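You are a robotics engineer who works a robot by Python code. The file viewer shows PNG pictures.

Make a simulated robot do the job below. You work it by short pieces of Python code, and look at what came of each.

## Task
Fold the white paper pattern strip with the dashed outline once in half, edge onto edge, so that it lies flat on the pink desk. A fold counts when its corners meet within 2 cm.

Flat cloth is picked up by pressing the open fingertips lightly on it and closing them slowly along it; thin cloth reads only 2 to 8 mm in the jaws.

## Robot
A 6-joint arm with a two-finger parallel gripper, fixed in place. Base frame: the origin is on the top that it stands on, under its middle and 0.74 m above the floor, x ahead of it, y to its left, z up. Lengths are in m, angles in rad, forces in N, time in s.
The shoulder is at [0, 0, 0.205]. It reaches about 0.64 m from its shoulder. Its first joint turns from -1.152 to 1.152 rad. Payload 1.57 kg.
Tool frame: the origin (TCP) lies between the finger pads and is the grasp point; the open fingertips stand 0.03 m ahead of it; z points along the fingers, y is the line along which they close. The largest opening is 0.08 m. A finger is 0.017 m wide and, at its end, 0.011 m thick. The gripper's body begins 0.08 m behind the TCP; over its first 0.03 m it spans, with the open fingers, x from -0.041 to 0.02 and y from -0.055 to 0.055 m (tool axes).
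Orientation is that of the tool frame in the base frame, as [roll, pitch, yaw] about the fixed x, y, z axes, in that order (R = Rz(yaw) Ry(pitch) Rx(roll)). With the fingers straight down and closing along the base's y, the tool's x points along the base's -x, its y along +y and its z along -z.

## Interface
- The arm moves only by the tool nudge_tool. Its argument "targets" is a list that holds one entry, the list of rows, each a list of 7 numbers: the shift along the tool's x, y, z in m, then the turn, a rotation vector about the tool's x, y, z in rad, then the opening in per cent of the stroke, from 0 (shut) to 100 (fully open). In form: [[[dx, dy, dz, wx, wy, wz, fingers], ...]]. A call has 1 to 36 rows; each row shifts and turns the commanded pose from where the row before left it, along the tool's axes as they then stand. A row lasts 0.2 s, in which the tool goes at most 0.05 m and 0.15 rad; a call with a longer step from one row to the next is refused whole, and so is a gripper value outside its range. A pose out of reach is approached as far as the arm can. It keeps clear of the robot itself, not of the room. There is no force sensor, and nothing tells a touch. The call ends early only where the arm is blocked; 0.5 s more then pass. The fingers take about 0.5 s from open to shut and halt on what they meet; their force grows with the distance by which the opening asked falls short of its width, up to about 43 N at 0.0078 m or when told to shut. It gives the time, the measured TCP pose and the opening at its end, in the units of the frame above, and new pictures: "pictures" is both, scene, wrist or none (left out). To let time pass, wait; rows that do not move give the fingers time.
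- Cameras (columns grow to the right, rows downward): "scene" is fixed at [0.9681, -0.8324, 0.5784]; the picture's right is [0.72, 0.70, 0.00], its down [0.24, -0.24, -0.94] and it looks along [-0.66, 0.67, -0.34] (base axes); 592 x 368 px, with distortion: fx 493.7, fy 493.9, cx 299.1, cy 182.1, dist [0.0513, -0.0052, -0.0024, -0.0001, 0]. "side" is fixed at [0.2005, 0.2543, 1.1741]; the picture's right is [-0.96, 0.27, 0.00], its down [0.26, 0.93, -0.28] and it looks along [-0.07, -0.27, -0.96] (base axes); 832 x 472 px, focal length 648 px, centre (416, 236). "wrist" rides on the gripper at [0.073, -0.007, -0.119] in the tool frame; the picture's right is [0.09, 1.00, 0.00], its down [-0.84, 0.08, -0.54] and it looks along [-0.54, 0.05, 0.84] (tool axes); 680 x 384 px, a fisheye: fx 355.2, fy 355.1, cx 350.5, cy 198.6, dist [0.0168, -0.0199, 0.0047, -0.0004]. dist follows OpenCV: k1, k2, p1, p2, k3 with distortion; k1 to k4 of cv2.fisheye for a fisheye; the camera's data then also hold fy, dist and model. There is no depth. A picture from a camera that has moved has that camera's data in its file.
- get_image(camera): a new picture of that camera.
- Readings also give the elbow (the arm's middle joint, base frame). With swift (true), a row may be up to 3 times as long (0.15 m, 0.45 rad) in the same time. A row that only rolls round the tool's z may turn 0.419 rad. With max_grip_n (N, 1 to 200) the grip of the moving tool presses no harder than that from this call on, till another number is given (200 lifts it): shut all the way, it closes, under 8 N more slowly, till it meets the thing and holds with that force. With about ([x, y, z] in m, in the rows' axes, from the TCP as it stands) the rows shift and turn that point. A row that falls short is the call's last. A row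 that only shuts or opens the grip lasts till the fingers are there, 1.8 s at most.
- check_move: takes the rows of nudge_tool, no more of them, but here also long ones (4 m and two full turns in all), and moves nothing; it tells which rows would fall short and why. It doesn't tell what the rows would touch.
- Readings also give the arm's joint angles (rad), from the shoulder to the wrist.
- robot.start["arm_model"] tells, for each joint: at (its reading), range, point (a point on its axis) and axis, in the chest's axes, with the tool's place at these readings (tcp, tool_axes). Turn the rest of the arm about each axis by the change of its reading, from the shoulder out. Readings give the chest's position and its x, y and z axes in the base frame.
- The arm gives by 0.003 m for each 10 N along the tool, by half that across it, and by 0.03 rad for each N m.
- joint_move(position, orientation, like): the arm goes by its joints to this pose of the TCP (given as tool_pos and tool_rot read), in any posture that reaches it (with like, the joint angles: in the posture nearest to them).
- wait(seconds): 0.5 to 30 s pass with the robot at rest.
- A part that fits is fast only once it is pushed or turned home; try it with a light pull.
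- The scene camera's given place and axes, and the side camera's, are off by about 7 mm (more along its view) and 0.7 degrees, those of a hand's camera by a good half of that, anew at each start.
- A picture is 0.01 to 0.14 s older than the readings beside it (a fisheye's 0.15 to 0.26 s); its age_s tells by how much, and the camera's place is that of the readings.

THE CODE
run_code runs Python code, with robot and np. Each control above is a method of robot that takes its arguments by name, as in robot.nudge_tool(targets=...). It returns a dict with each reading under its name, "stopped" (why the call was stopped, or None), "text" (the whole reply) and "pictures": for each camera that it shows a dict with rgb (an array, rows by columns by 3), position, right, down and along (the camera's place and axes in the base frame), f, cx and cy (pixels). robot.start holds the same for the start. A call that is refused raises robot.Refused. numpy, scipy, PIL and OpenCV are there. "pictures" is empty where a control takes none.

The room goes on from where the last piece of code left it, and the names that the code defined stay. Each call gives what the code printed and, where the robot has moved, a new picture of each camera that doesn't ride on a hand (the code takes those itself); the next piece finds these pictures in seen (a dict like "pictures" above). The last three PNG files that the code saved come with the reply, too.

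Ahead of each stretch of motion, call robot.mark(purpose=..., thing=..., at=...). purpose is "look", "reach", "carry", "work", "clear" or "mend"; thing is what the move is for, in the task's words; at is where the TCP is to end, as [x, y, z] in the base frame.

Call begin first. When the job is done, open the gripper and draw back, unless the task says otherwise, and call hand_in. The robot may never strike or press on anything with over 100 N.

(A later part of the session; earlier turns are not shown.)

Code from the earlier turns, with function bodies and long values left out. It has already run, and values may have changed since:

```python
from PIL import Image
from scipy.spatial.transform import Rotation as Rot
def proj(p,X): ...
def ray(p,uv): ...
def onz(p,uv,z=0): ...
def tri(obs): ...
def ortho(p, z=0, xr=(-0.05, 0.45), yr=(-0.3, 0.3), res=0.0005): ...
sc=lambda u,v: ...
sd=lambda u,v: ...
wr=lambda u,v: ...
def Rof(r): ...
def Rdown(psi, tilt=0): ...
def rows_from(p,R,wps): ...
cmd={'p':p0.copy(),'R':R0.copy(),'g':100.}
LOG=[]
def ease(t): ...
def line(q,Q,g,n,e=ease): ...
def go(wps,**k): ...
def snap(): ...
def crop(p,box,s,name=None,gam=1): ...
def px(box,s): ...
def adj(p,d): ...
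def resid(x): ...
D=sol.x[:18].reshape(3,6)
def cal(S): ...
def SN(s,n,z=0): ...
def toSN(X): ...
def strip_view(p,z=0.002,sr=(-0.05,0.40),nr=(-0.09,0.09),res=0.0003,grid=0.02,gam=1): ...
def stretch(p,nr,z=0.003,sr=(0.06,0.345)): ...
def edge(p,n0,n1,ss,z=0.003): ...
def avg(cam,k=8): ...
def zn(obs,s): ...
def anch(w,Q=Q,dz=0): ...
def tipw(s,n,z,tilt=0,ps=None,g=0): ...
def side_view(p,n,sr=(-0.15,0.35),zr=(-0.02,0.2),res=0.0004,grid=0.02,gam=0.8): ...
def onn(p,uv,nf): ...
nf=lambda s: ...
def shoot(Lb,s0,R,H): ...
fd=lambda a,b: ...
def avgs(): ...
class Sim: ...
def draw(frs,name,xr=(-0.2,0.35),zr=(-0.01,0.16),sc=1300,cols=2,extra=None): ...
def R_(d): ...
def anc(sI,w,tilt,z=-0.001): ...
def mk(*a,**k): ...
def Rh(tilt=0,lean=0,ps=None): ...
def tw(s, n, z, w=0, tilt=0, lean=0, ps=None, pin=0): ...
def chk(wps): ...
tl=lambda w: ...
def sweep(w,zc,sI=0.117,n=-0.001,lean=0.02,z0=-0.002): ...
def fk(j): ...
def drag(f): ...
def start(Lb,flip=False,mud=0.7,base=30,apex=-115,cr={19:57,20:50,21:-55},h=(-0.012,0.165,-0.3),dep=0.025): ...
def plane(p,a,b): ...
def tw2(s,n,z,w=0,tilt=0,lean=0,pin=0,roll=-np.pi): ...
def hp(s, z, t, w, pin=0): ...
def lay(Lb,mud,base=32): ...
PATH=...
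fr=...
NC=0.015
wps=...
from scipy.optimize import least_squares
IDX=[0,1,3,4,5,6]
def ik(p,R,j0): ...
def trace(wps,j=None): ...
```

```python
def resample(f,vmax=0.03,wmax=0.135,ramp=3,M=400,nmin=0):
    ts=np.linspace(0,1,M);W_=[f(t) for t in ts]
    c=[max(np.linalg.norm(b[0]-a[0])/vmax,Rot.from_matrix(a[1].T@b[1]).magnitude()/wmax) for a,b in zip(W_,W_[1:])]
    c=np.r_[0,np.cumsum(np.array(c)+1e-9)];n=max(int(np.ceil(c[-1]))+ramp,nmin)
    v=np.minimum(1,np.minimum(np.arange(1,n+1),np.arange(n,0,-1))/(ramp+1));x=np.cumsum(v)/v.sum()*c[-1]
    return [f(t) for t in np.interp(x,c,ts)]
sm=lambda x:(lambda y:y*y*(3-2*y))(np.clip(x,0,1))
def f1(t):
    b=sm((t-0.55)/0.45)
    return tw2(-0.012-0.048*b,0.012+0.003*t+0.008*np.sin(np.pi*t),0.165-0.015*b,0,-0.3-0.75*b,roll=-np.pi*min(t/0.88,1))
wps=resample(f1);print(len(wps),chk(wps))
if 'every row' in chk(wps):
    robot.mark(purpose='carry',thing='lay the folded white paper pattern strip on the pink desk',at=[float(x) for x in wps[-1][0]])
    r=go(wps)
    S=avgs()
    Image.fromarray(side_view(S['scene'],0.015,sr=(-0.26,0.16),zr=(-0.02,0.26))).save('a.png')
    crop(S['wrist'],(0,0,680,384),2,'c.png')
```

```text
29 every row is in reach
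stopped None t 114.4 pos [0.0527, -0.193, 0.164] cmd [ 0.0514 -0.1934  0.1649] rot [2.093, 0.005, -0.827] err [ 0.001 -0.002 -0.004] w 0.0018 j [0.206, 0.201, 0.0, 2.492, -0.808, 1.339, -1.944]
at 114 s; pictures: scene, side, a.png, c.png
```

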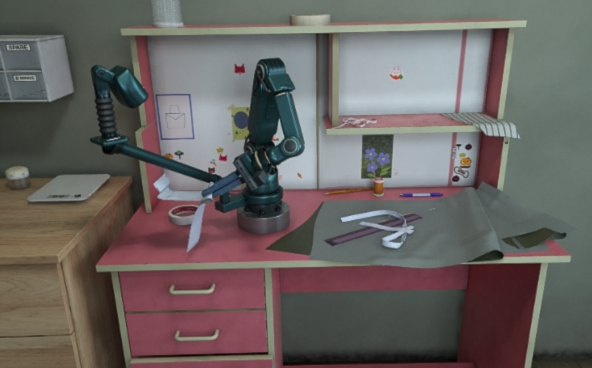

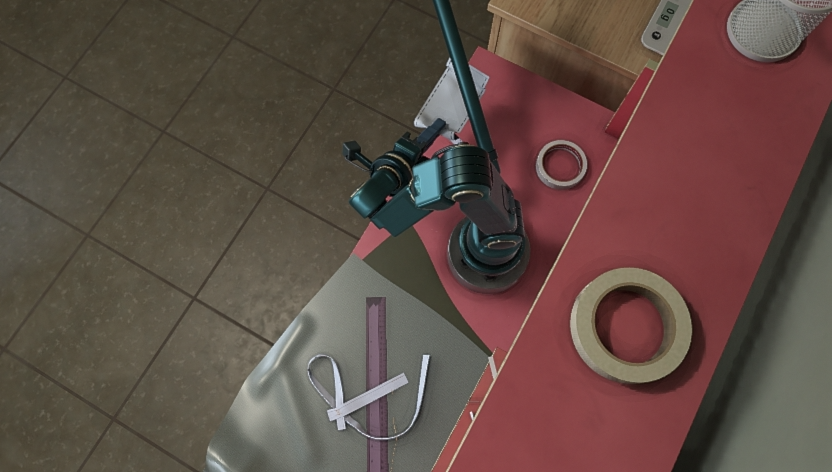

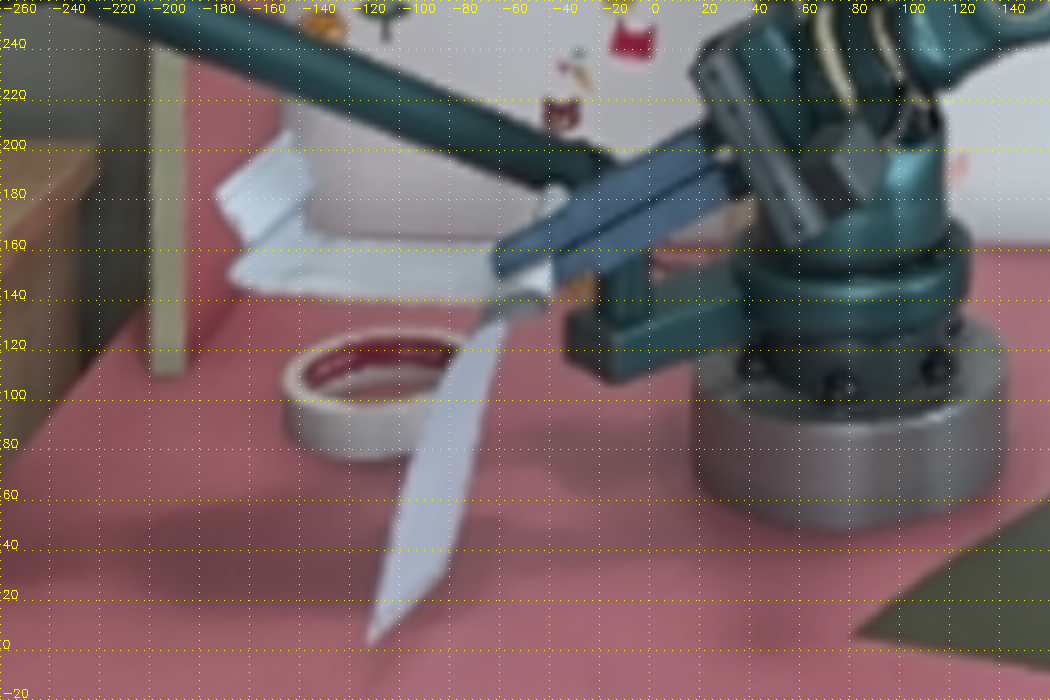

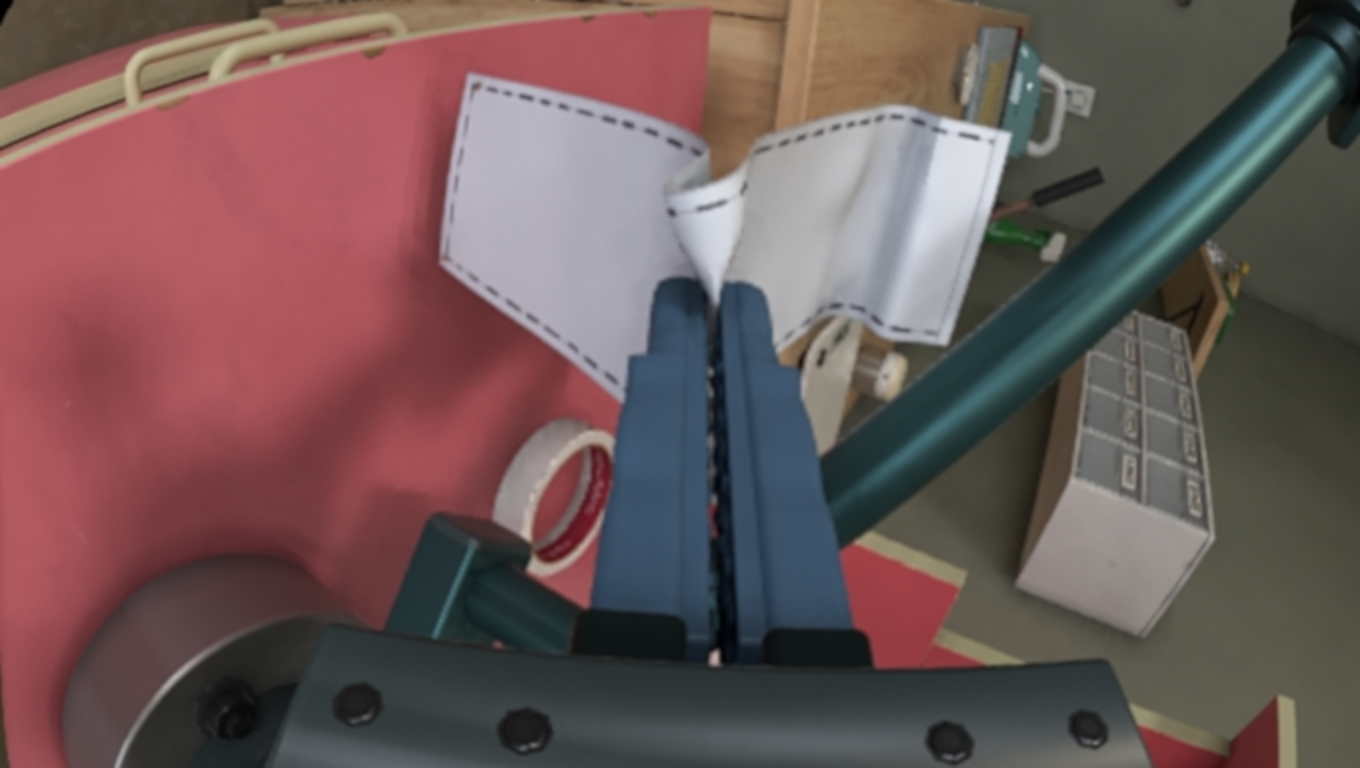

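```python
def sv(p,n,sr,zr,res=0.0004): return lambda a,b:proj(p,SN(sr[0]+a*res,n,zr[1]-b*res)[None])[0]
V=sv(S['scene'],0.015,(-0.26,0.16),(-0.02,0.26));W=px((0,0,680,384),2)
F={'A out':[(S['wrist'],W(468,73)),(S['scene'],V(368,648))],'A in':[(S['wrist'],W(439,263)),(S['scene'],V(446,572))],
'B out':[(S['wrist'],W(1010,132)),(S['scene'],V(215,196))],'B in':[(S['wrist'],W(947,346)),(S['scene'],V(290,131))]}
for k,o in F.items():
    X,e=tri(o);print(k,(toSN(X)*1000).round(1),np.round(np.array(e)*1000,1))
crop(S['side'],(390,40,510,160),9,'b.png')
crop(S['wrist'],(300,50,420,170),9,'c.png')
from scipy.interpolate import PchipInterpolator as PI
K=np.array([(-0.060,0.150,-1.05,0),(-0.046,0.130,-1.05,0),(-0.020,0.106,-1.0,0),(0.003,0.076,-0.92,0),(0.018,0.045,-0.78,0.02),(0.028,0.020,-0.6,0.05),(0.036,0.0065,-0.47,0.07)])
pf=PI(np.linspace(0,1,len(K)),K)
def f2(t):
    s_,z_,t_,l_=pf(t);return tw2(s_,0.015,z_,0,t_,l_)
wps=resample(f2,vmax=0.012,wmax=0.06,ramp=2);print(len(wps))
rel=[tw2(0.035,0.015,0.005,0.010,-0.22,0.07,-1),tw2(0.035,0.015,0.003,0.036,0,0.07,-1),tw2(0.035,0.015,0.018,0.02,0,0.07,-1),tw2(0.035,0.04,0.002,0.02,0,0.0,-1),tw2(0.035,-0.010,0.002,0.02,0,0.16,-1)]
trace(wps[::3]+wps[-1:]+rel);print(chk(wps+rel))
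```

```text
A out [-104.3   53.1   22. ] [1.6 1.6]
A in [-90.  -18.   15.7] [1.3 1.3]
B out [-161.5   55.6  196.5] [0.4 0.4]
B in [-154.4  -21.3  195.2] [0.2 0.2]
18
[-0.058  0.015  0.147] [ 0.2   0.21  2.5  -0.81  1.33 -1.92] 5e-16
[-0.038  0.015  0.122] [ 0.11  0.33  2.48 -0.75  1.27 -1.83] 2e-09
[-0.012  0.015  0.096] [ 0.04  0.42  2.43 -0.68  1.2  -1.8 ] 7e-10
[0.009 0.015 0.064] [ 0.01  0.48  2.41 -0.64  1.07 -1.77] 2e-10
[0.023 0.015 0.033] [ 0.08  0.47  2.44 -0.64  0.88 -1.83] 4e-09
[0.032 0.015 0.012] [ 0.19  0.44  2.48 -0.62  0.7  -1.95] 2e-09
[0.036 0.015 0.006] [ 0.23  0.43  2.48 -0.6   0.65 -2.01] 6e-12
[0.04  0.015 0.004] [ 0.45  0.32  2.51 -0.39  0.49 -2.42] 9e-10
[0.053 0.016 0.003] [ 0.65  0.3   2.44  0.03  0.48 -2.98] 1e-09
[0.045 0.015 0.018] [ 0.69  0.23  2.42  0.02  0.57 -3.02] 2e-11
[0.045 0.04  0.002] [ 0.69  0.32  2.4   0.    0.42 -3.  ] 3e-11
[ 0.045 -0.01   0.002] [ 0.69  0.31  2.45  0.04  0.54 -3.04] 1e-15
every row is in reach
at 114 s; pictures: scene, side, b.png, c.png
```

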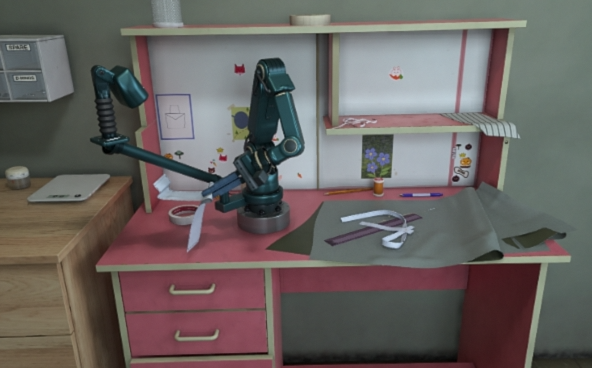

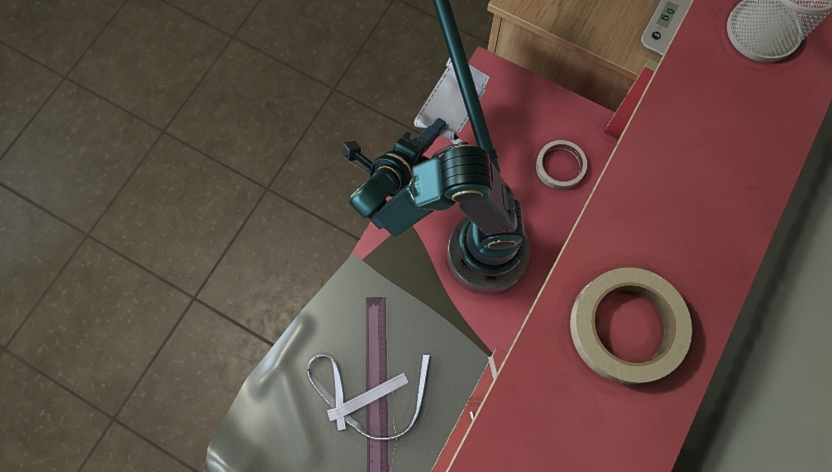

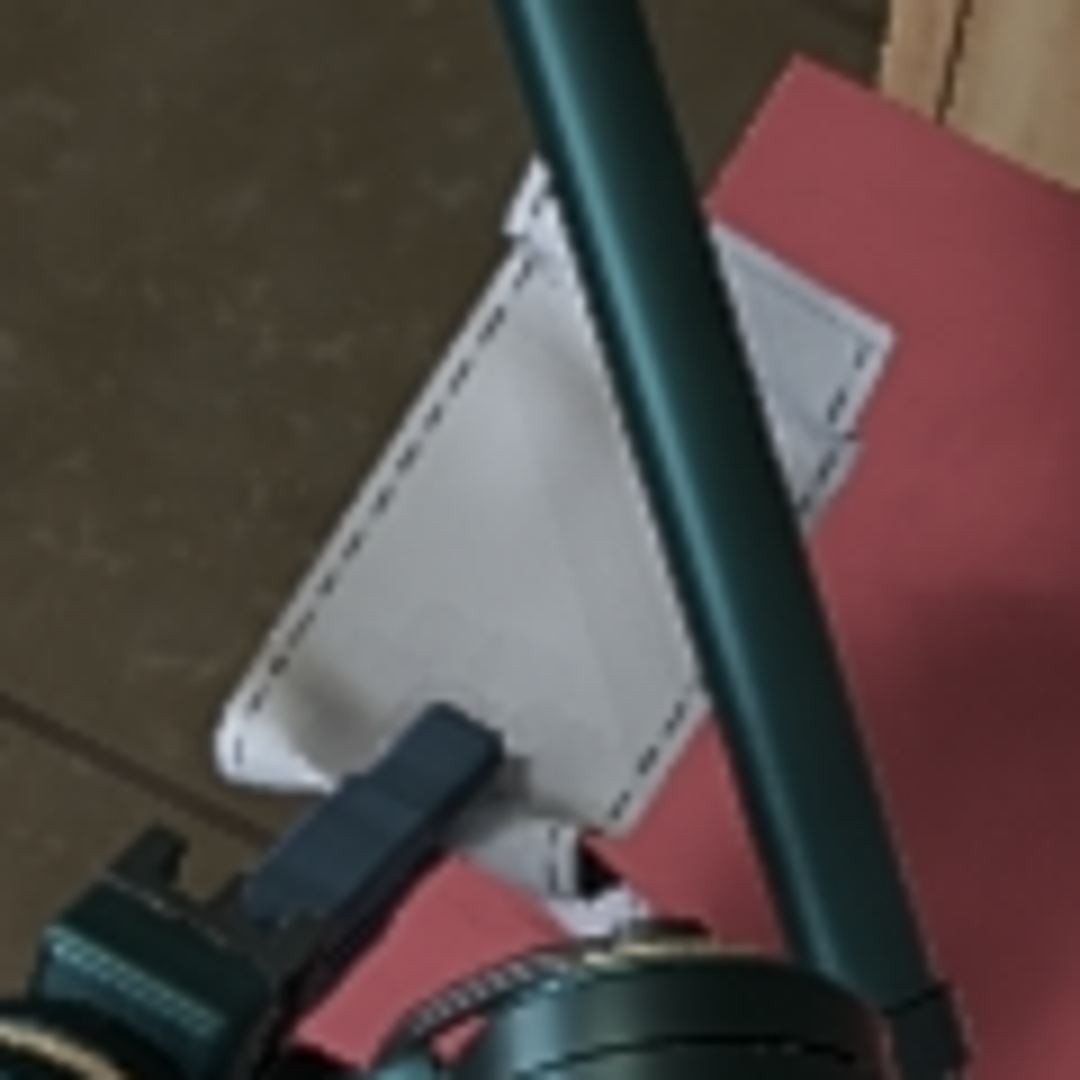

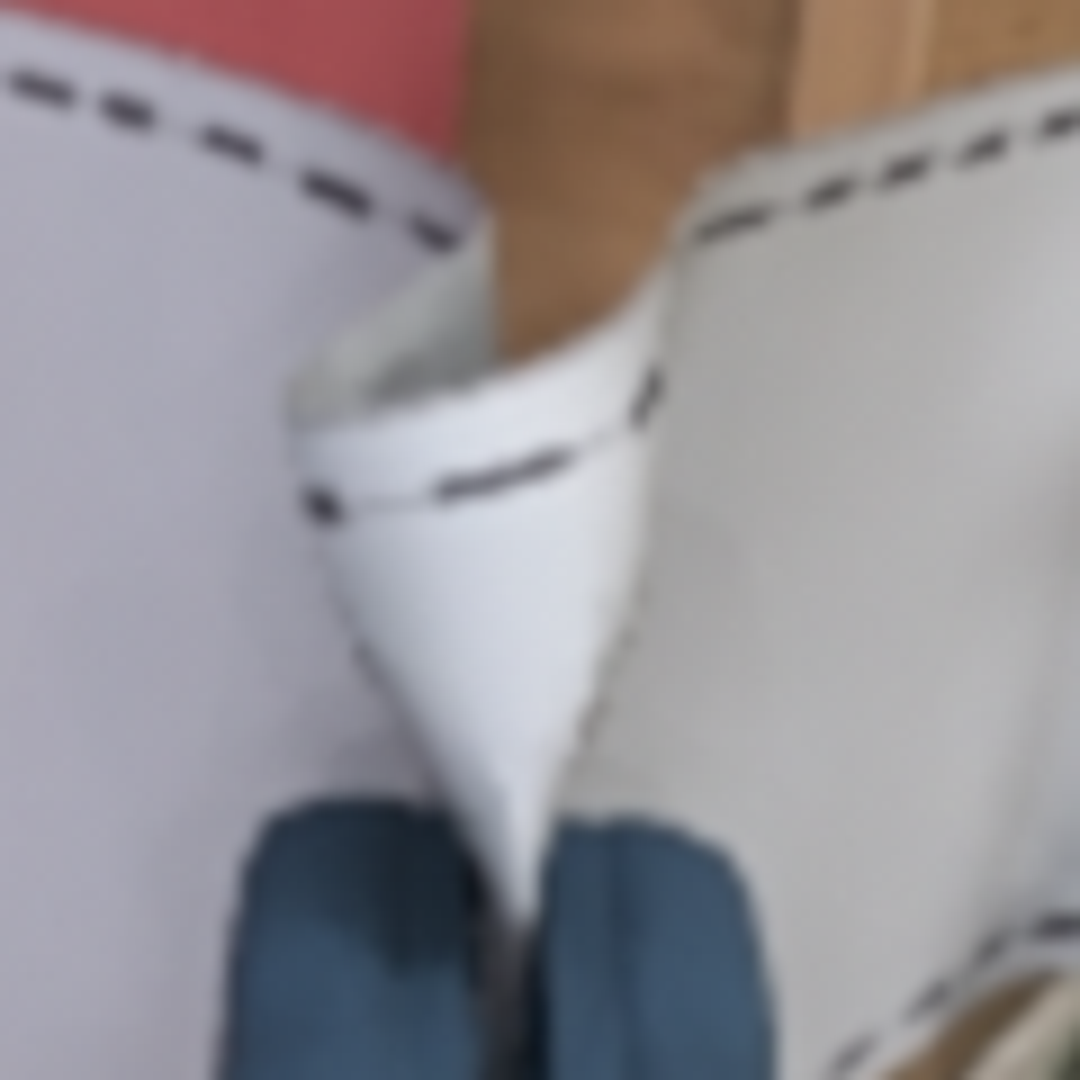

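```python
K=np.array([(-0.060,0.150,-1.05,0),(-0.064,0.134,-1.05,0),(-0.044,0.122,-1.03,0),(-0.018,0.105,-0.98,0),(0.004,0.078,-0.90,0),(0.019,0.046,-0.77,0.02),(0.029,0.020,-0.6,0.05),(0.036,0.0065,-0.47,0.06)])
pf=PI(np.arange(len(K)),K)
def f2(t):
    s_,z_,t_,l_=pf(t);return tw2(s_,0.015,z_,0,t_,l_)
wps=resample(lambda t:f2(5*t),vmax=0.014,wmax=0.06,ramp=2);print(len(wps),chk(wps))
robot.mark(purpose='carry',thing='lay the folded white paper pattern strip on the pink desk',at=[float(x) for x in f2(7)[0]])
r=go(wps)
S=avgs()
Image.fromarray(side_view(S['scene'],0.015,sr=(-0.18,0.14),zr=(-0.03,0.15),res=0.00025)).save('a.png')
crop(S['wrist'],(0,0,680,384),2,'c.png')
```

```text
12 every row is in reach
stopped None t 117.3 pos [0.1047, -0.1411, 0.0649] cmd [ 0.1037 -0.1413  0.0675] rot [2.37, 0.022, -0.828] err [-0.002 -0.002 -0.001] w 0.0018 j [0.049, 0.48, 0.0, 2.416, -0.634, 0.96, -1.813]
at 117 s; pictures: scene, side, a.png, c.png
```

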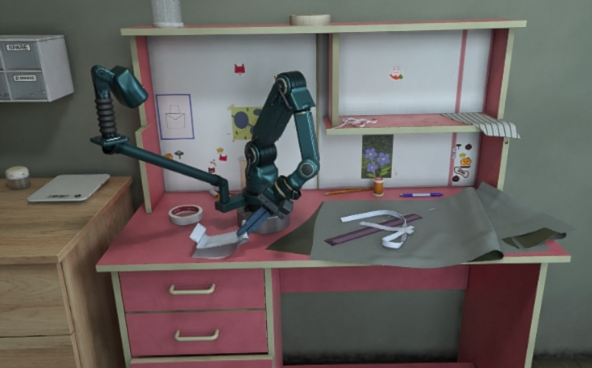

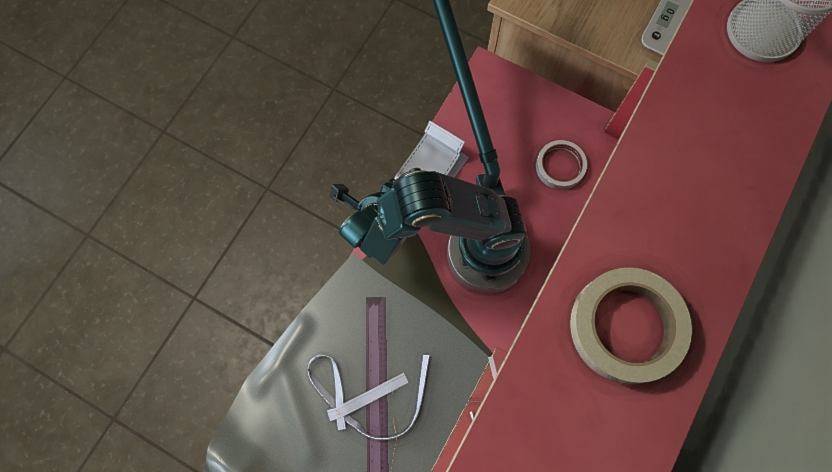

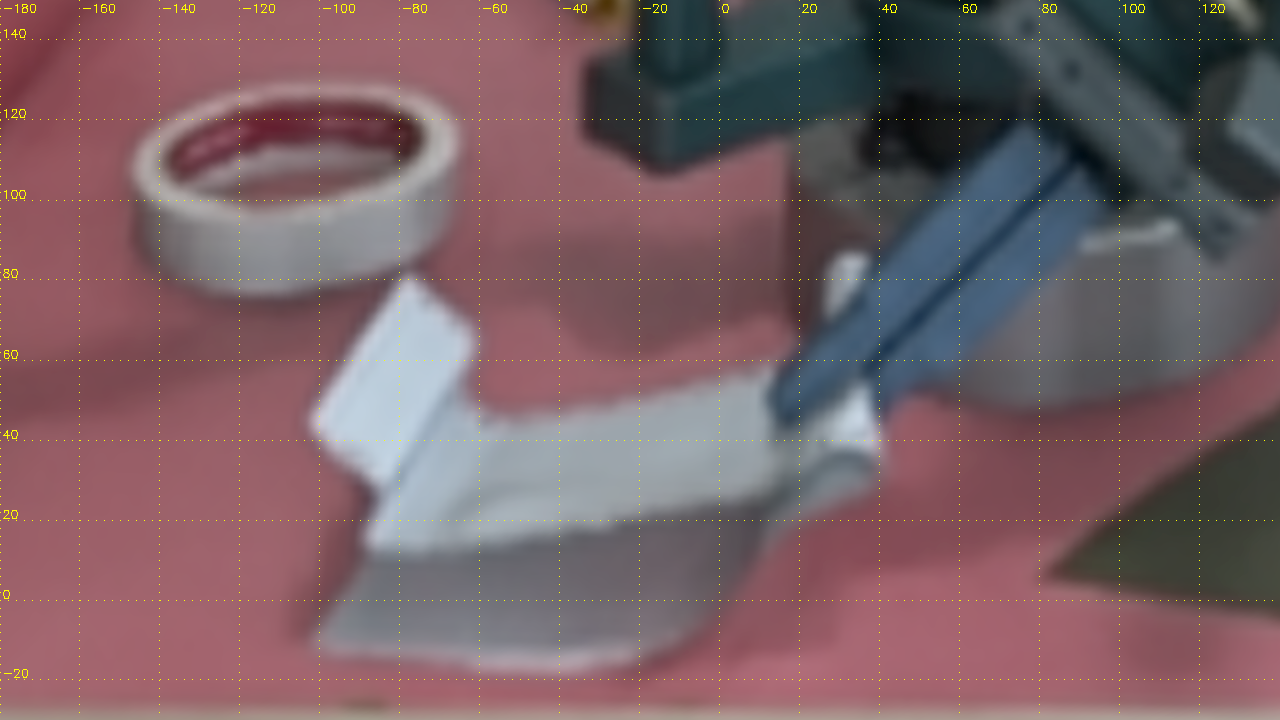

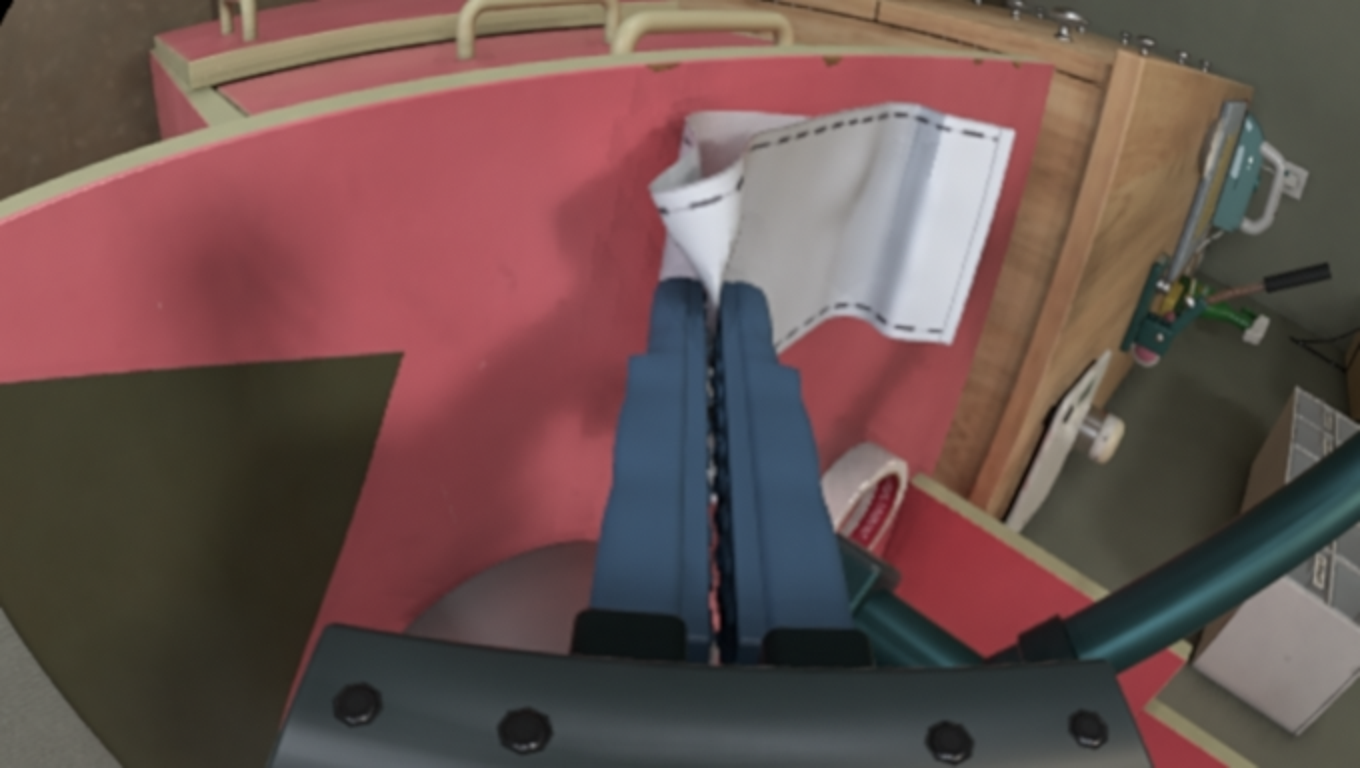

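```python
r0=robot.get_image(camera='wrist');print({k:v for k,v in r0.items() if k not in('pictures','text')})
pw=r0['pictures']['wrist'];print(pw['position'], cmd['p']+cmd['R']@np.array([0.073,-0.007,-0.119]))
print(fk(LOG[-1]['joint angles'])[0])
for L in LOG[-12:]: print(L['tool_pos'],fk(L['joint angles'])[0].round(4))
```

```text
{'stopped': None, 'taken': ''}
[ 0.22   -0.1367  0.1457] [ 0.21891563 -0.13674909  0.14661542]
[ 0.10450028 -0.14179804  0.06610291]
[0.0933, -0.1246, 0.0327] [ 0.0926 -0.1242  0.0333]
[0.0687, -0.1603, 0.0333] [ 0.0689 -0.1603  0.0328]
[0.0663, -0.1605, 0.0311] [ 0.0665 -0.1607  0.0311]
[0.0645, -0.1587, 0.0314] [ 0.0652 -0.1603  0.0313]
[0.0714, -0.1667, 0.0306] [ 0.0712 -0.1666  0.0312]
[0.0917, -0.1906, 0.031] [ 0.0909 -0.1904  0.0309]
[0.0765, -0.1786, 0.0309] [ 0.0769 -0.1772  0.0311]
[0.0652, -0.1647, 0.0313] [ 0.0651 -0.165   0.031 ]
[0.0681, -0.1618, 0.0884] [ 0.0679 -0.1611  0.0893]
[0.0729, -0.1687, 0.1936] [ 0.0725 -0.1688  0.1936]
[0.0527, -0.193, 0.164] [ 0.0527 -0.1935  0.1646]
[0.1047, -0.1411, 0.0649] [ 0.1045 -0.1418  0.0661]
at 117 s; pictures: none, as the robot has not moved
```

```python
K=np.array([(0.019,0.046,-0.77,0.02),(0.032,0.022,-0.62,0.045),(0.041,0.0075,-0.47,0.06)])
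pf=PI(np.arange(len(K)),K)
wps=resample(lambda t:f2(2*t),vmax=0.01,wmax=0.06,ramp=2);print(len(wps),chk(wps))
robot.mark(purpose='carry',thing='lay the folded white paper pattern strip on the pink desk',at=[float(x) for x in wps[-1][0]])
r=go(wps)
def look(n=0.015,sr=(-0.16,0.12),zr=(-0.03,0.10),wbox=(0,0,680,384),ws=2):
    global S
    S=avgs()
    a=side_view(S['scene'],n,sr=sr,zr=zr,res=0.00022);b=strip_view(S['side'],0.008,sr=sr,nr=(-0.05,0.08),res=0.00022)
    Image.fromarray(np.vstack([a,b])).save('a.png')
    crop(S['wrist'],wbox,ws,'c.png')
look()
```

```text
8 every row is in reach
stopped None t 119.4 pos [0.1153, -0.1319, 0.0352] cmd [ 0.1147 -0.1316  0.0342] rot [2.673, 0.069, -0.827] err [ 0.001 -0.008 -0.004] w 0.0018 j [0.206, 0.435, 0.0, 2.47, -0.581, 0.658, -2.002]
at 119 s; pictures: scene, side, a.png, c.png
```

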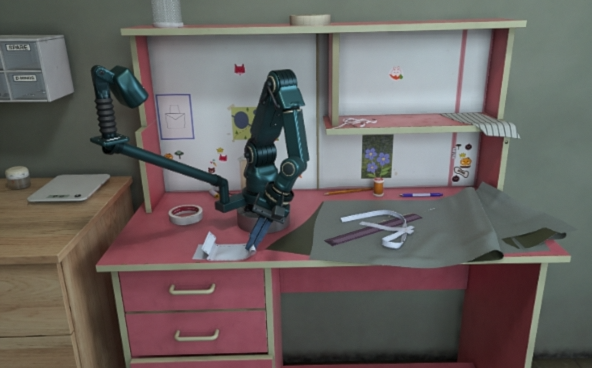

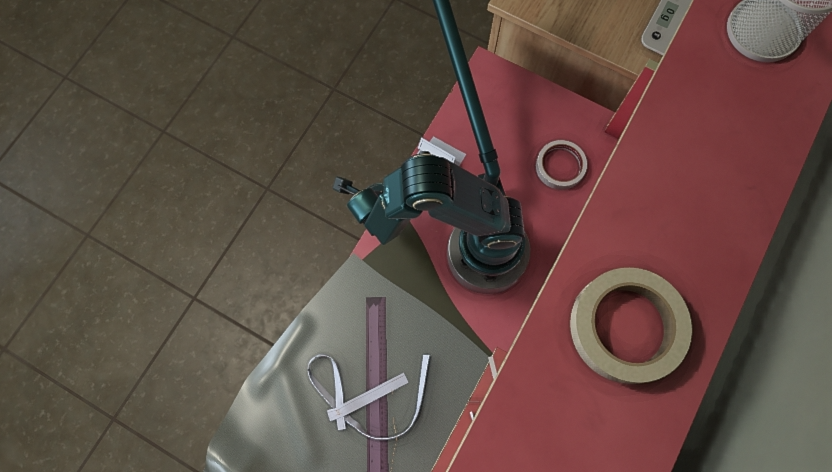

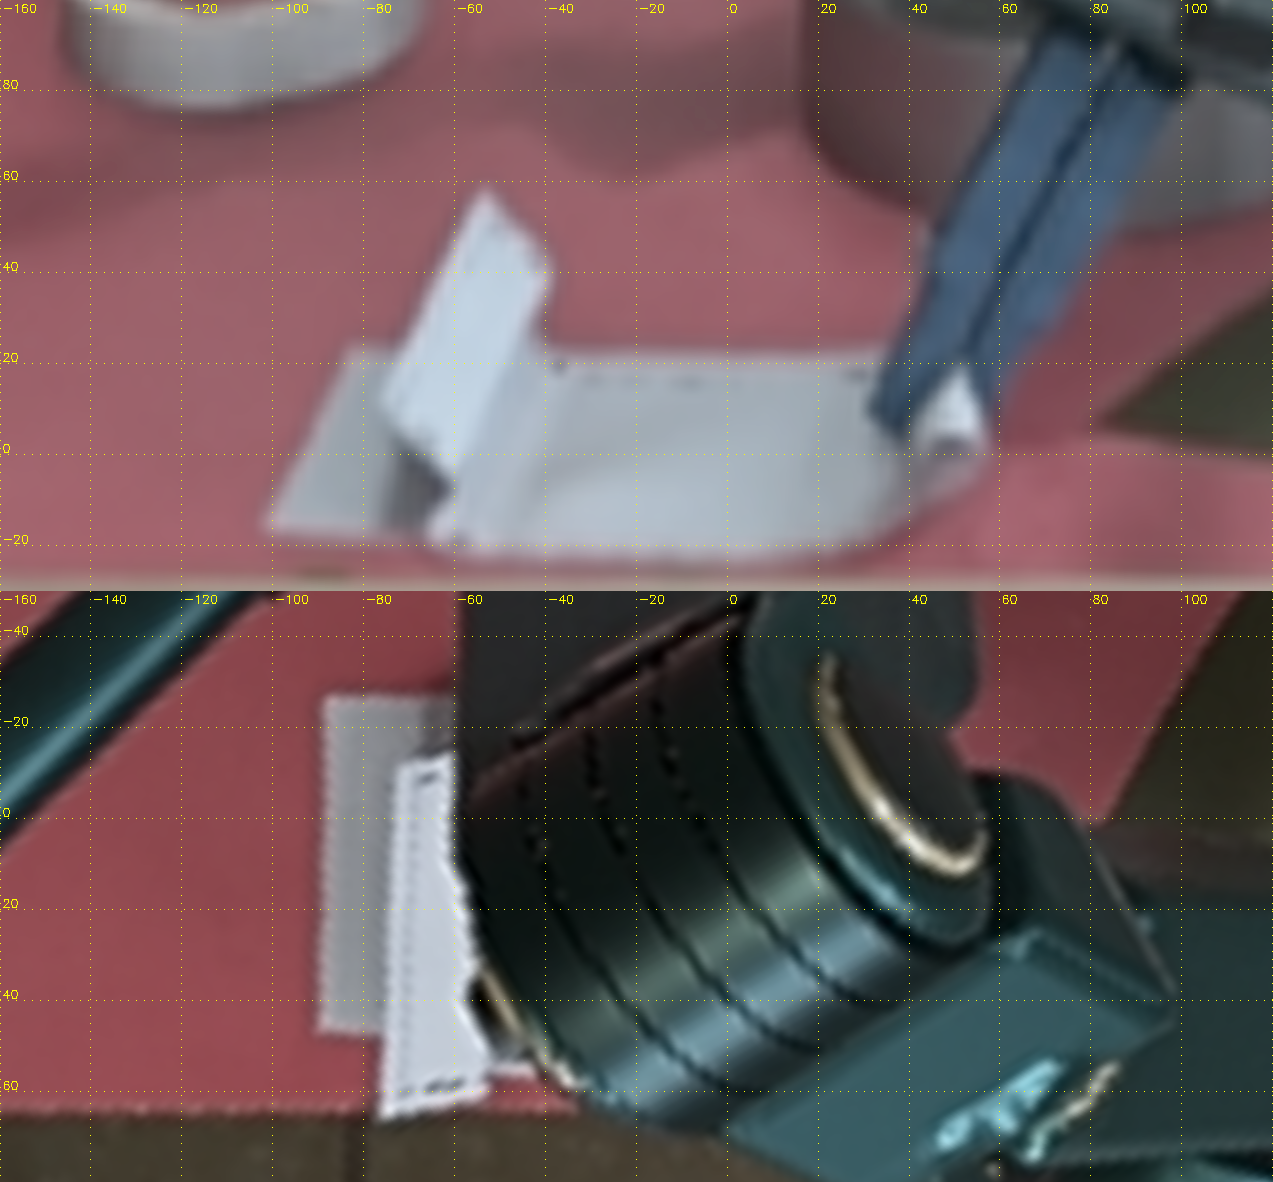

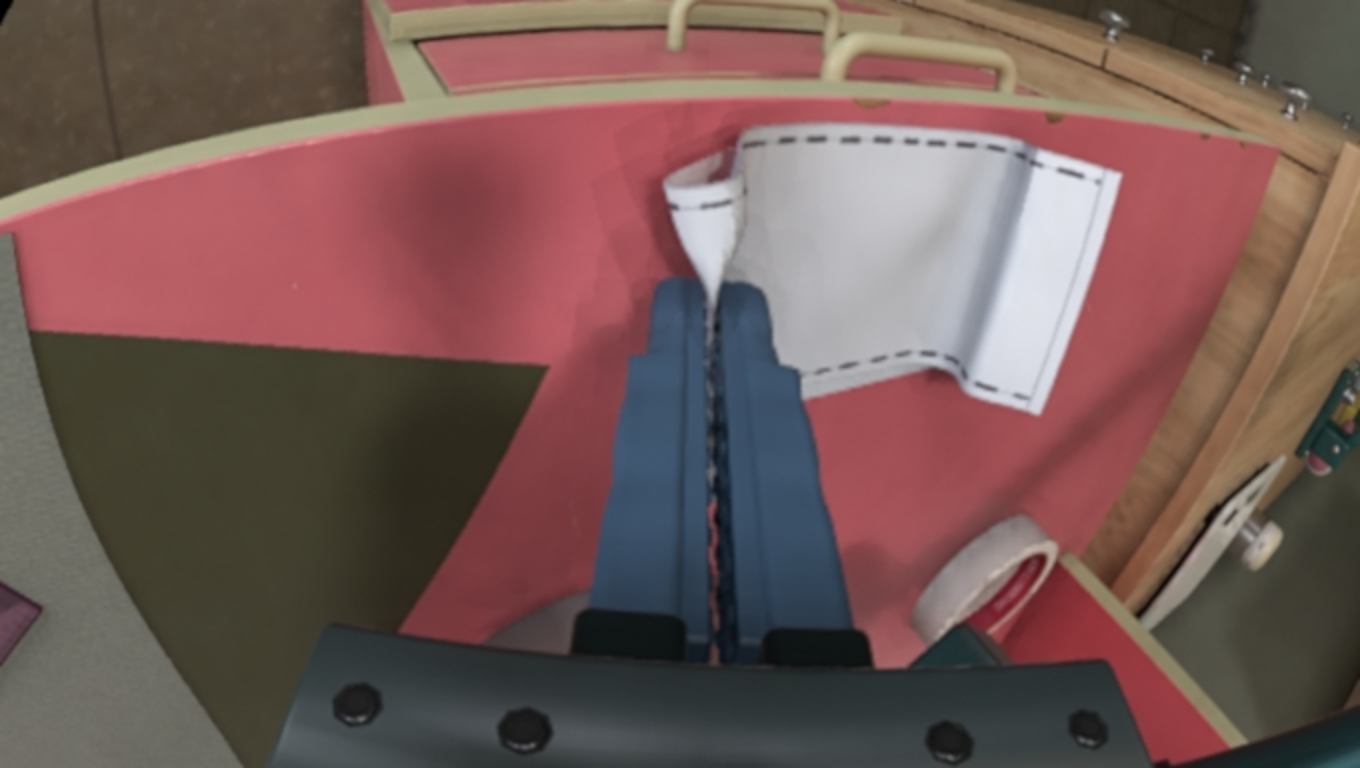

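```python
wps=[tw2(0.041,0.015,z_,0,t_,0.06) for z_,t_ in ((0.007,-0.43),(0.0064,-0.37),(0.0058,-0.31))]
for i in range(1,8):
    x=i/7;wps.append(tw2(0.040,0.015,0.0058+0.003*sm(x*2.5),0.033*x,-0.31+0.27*min(1,x*1.15),0.06,-1))
wps.append(wps[-1])
for p,R,g in wps:
    w=g/100*0.08;print([round(float((p+R@np.array([x,y,0.03]))[2]),4) for x in(-.0085,.0085) for y in (-w/2-0.011,w/2+0.011)])
print(chk(wps));trace(wps[-1:])
robot.mark(purpose='work',thing='fold the white paper pattern strip: let the fold down onto the desk',at=[float(x) for x in wps[-1][0]])
r=go(wps);look()
```

```text
[0.0029, 0.0121, 0.0019, 0.0111]
[0.0029, 0.0109, 0.0019, 0.0099]
[0.003, 0.0097, 0.0019, 0.0086]
[0.0031, 0.0101, 0.002, 0.009]
[0.0042, 0.0111, 0.0032, 0.0101]
[0.0049, 0.0112, 0.0039, 0.0102]
[0.0054, 0.0108, 0.0044, 0.0097]
[0.0063, 0.0103, 0.0053, 0.0093]
[0.0076, 0.0098, 0.0066, 0.0088]
[0.0076, 0.0097, 0.0065, 0.0087]
[0.0076, 0.0097, 0.0065, 0.0087]
every row is in reach
[0.056 0.016 0.008] [ 0.57  0.26  2.46 -0.05  0.49 -2.84] 2e-10
stopped None t 122.0 pos [0.1172, -0.1303, 0.0385] cmd [ 0.1171 -0.1296  0.0381] rot [3.097, 0.065, -0.823] err [-0.005 -0.005 -0.004] w 0.0327 j [0.572, 0.269, 0.0, 2.449, -0.052, 0.499, -2.845]
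at 122 s; pictures: scene, side, a.png, c.png
```

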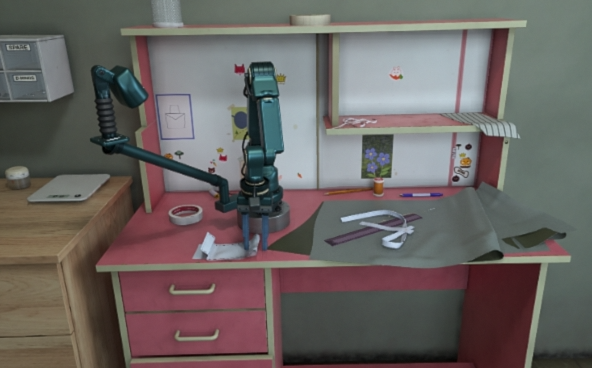

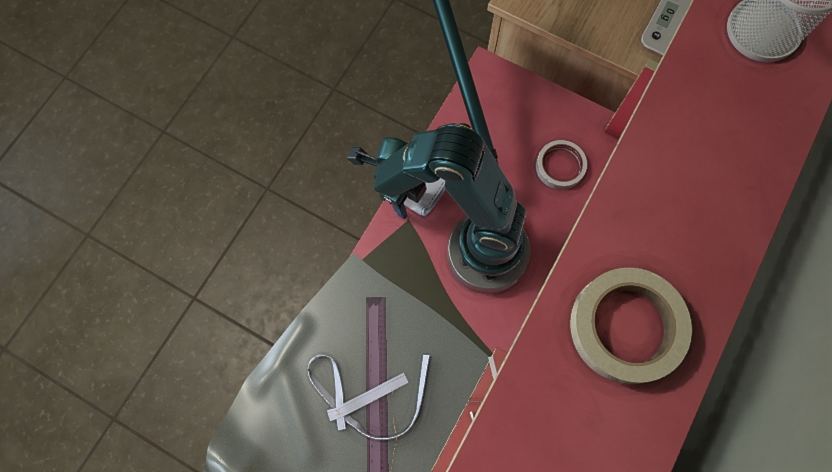

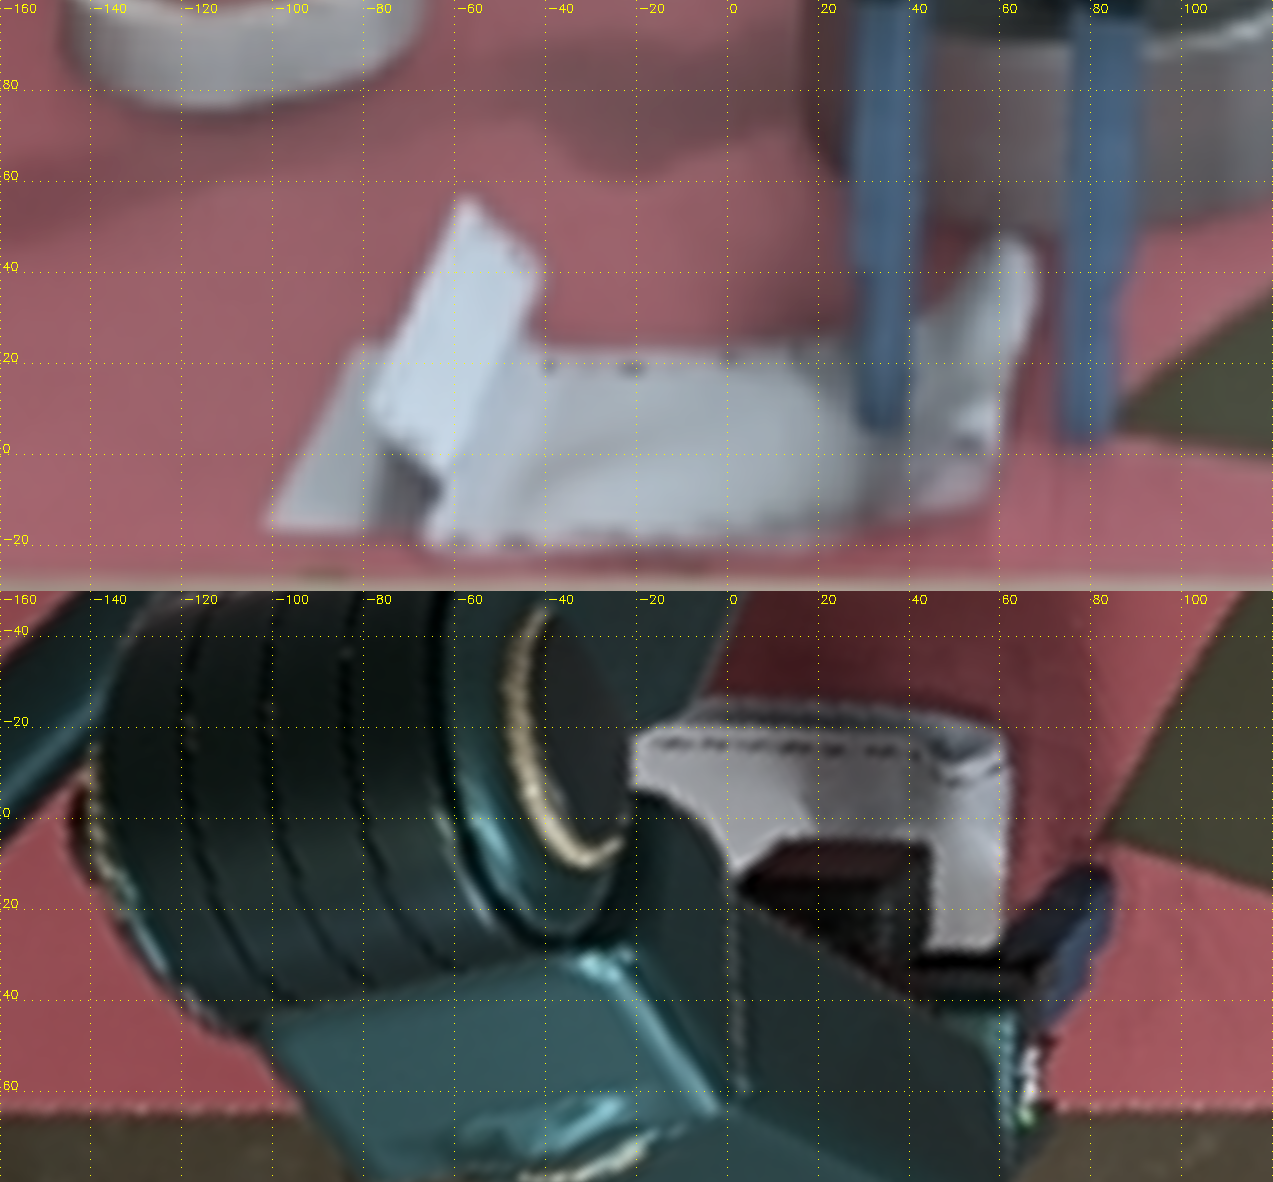

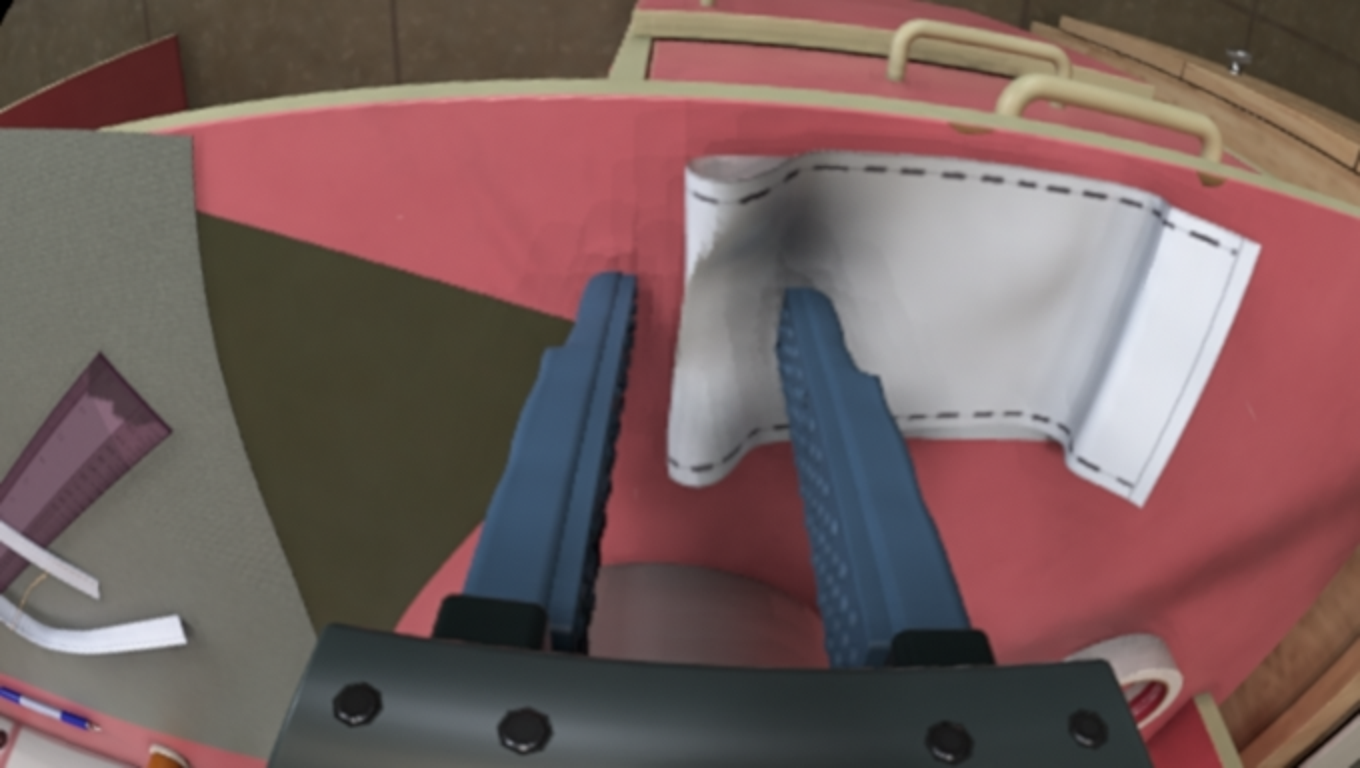

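```python
S=avgs();S['scene']=adj(avg('scene',16),D[0])
Image.fromarray(side_view(S['scene'],0.053,sr=(-0.11,0.09),zr=(-0.015,0.08),res=0.00014,grid=0.01,gam=1.3)).save('a.png')
crop(S['wrist'],(310,60,470,260),6,'c.png',1.2)
Image.fromarray(strip_view(S['wrist'],0.003,sr=(-0.11,0.1),nr=(-0.05,0.07),res=0.00016,grid=0.01)).save('b.png')
print(toSN(S['wrist']['position']))
```

```text
[0.07064433 0.09929551 0.15060637]
at 122 s; pictures: a.png, c.png, b.png
```

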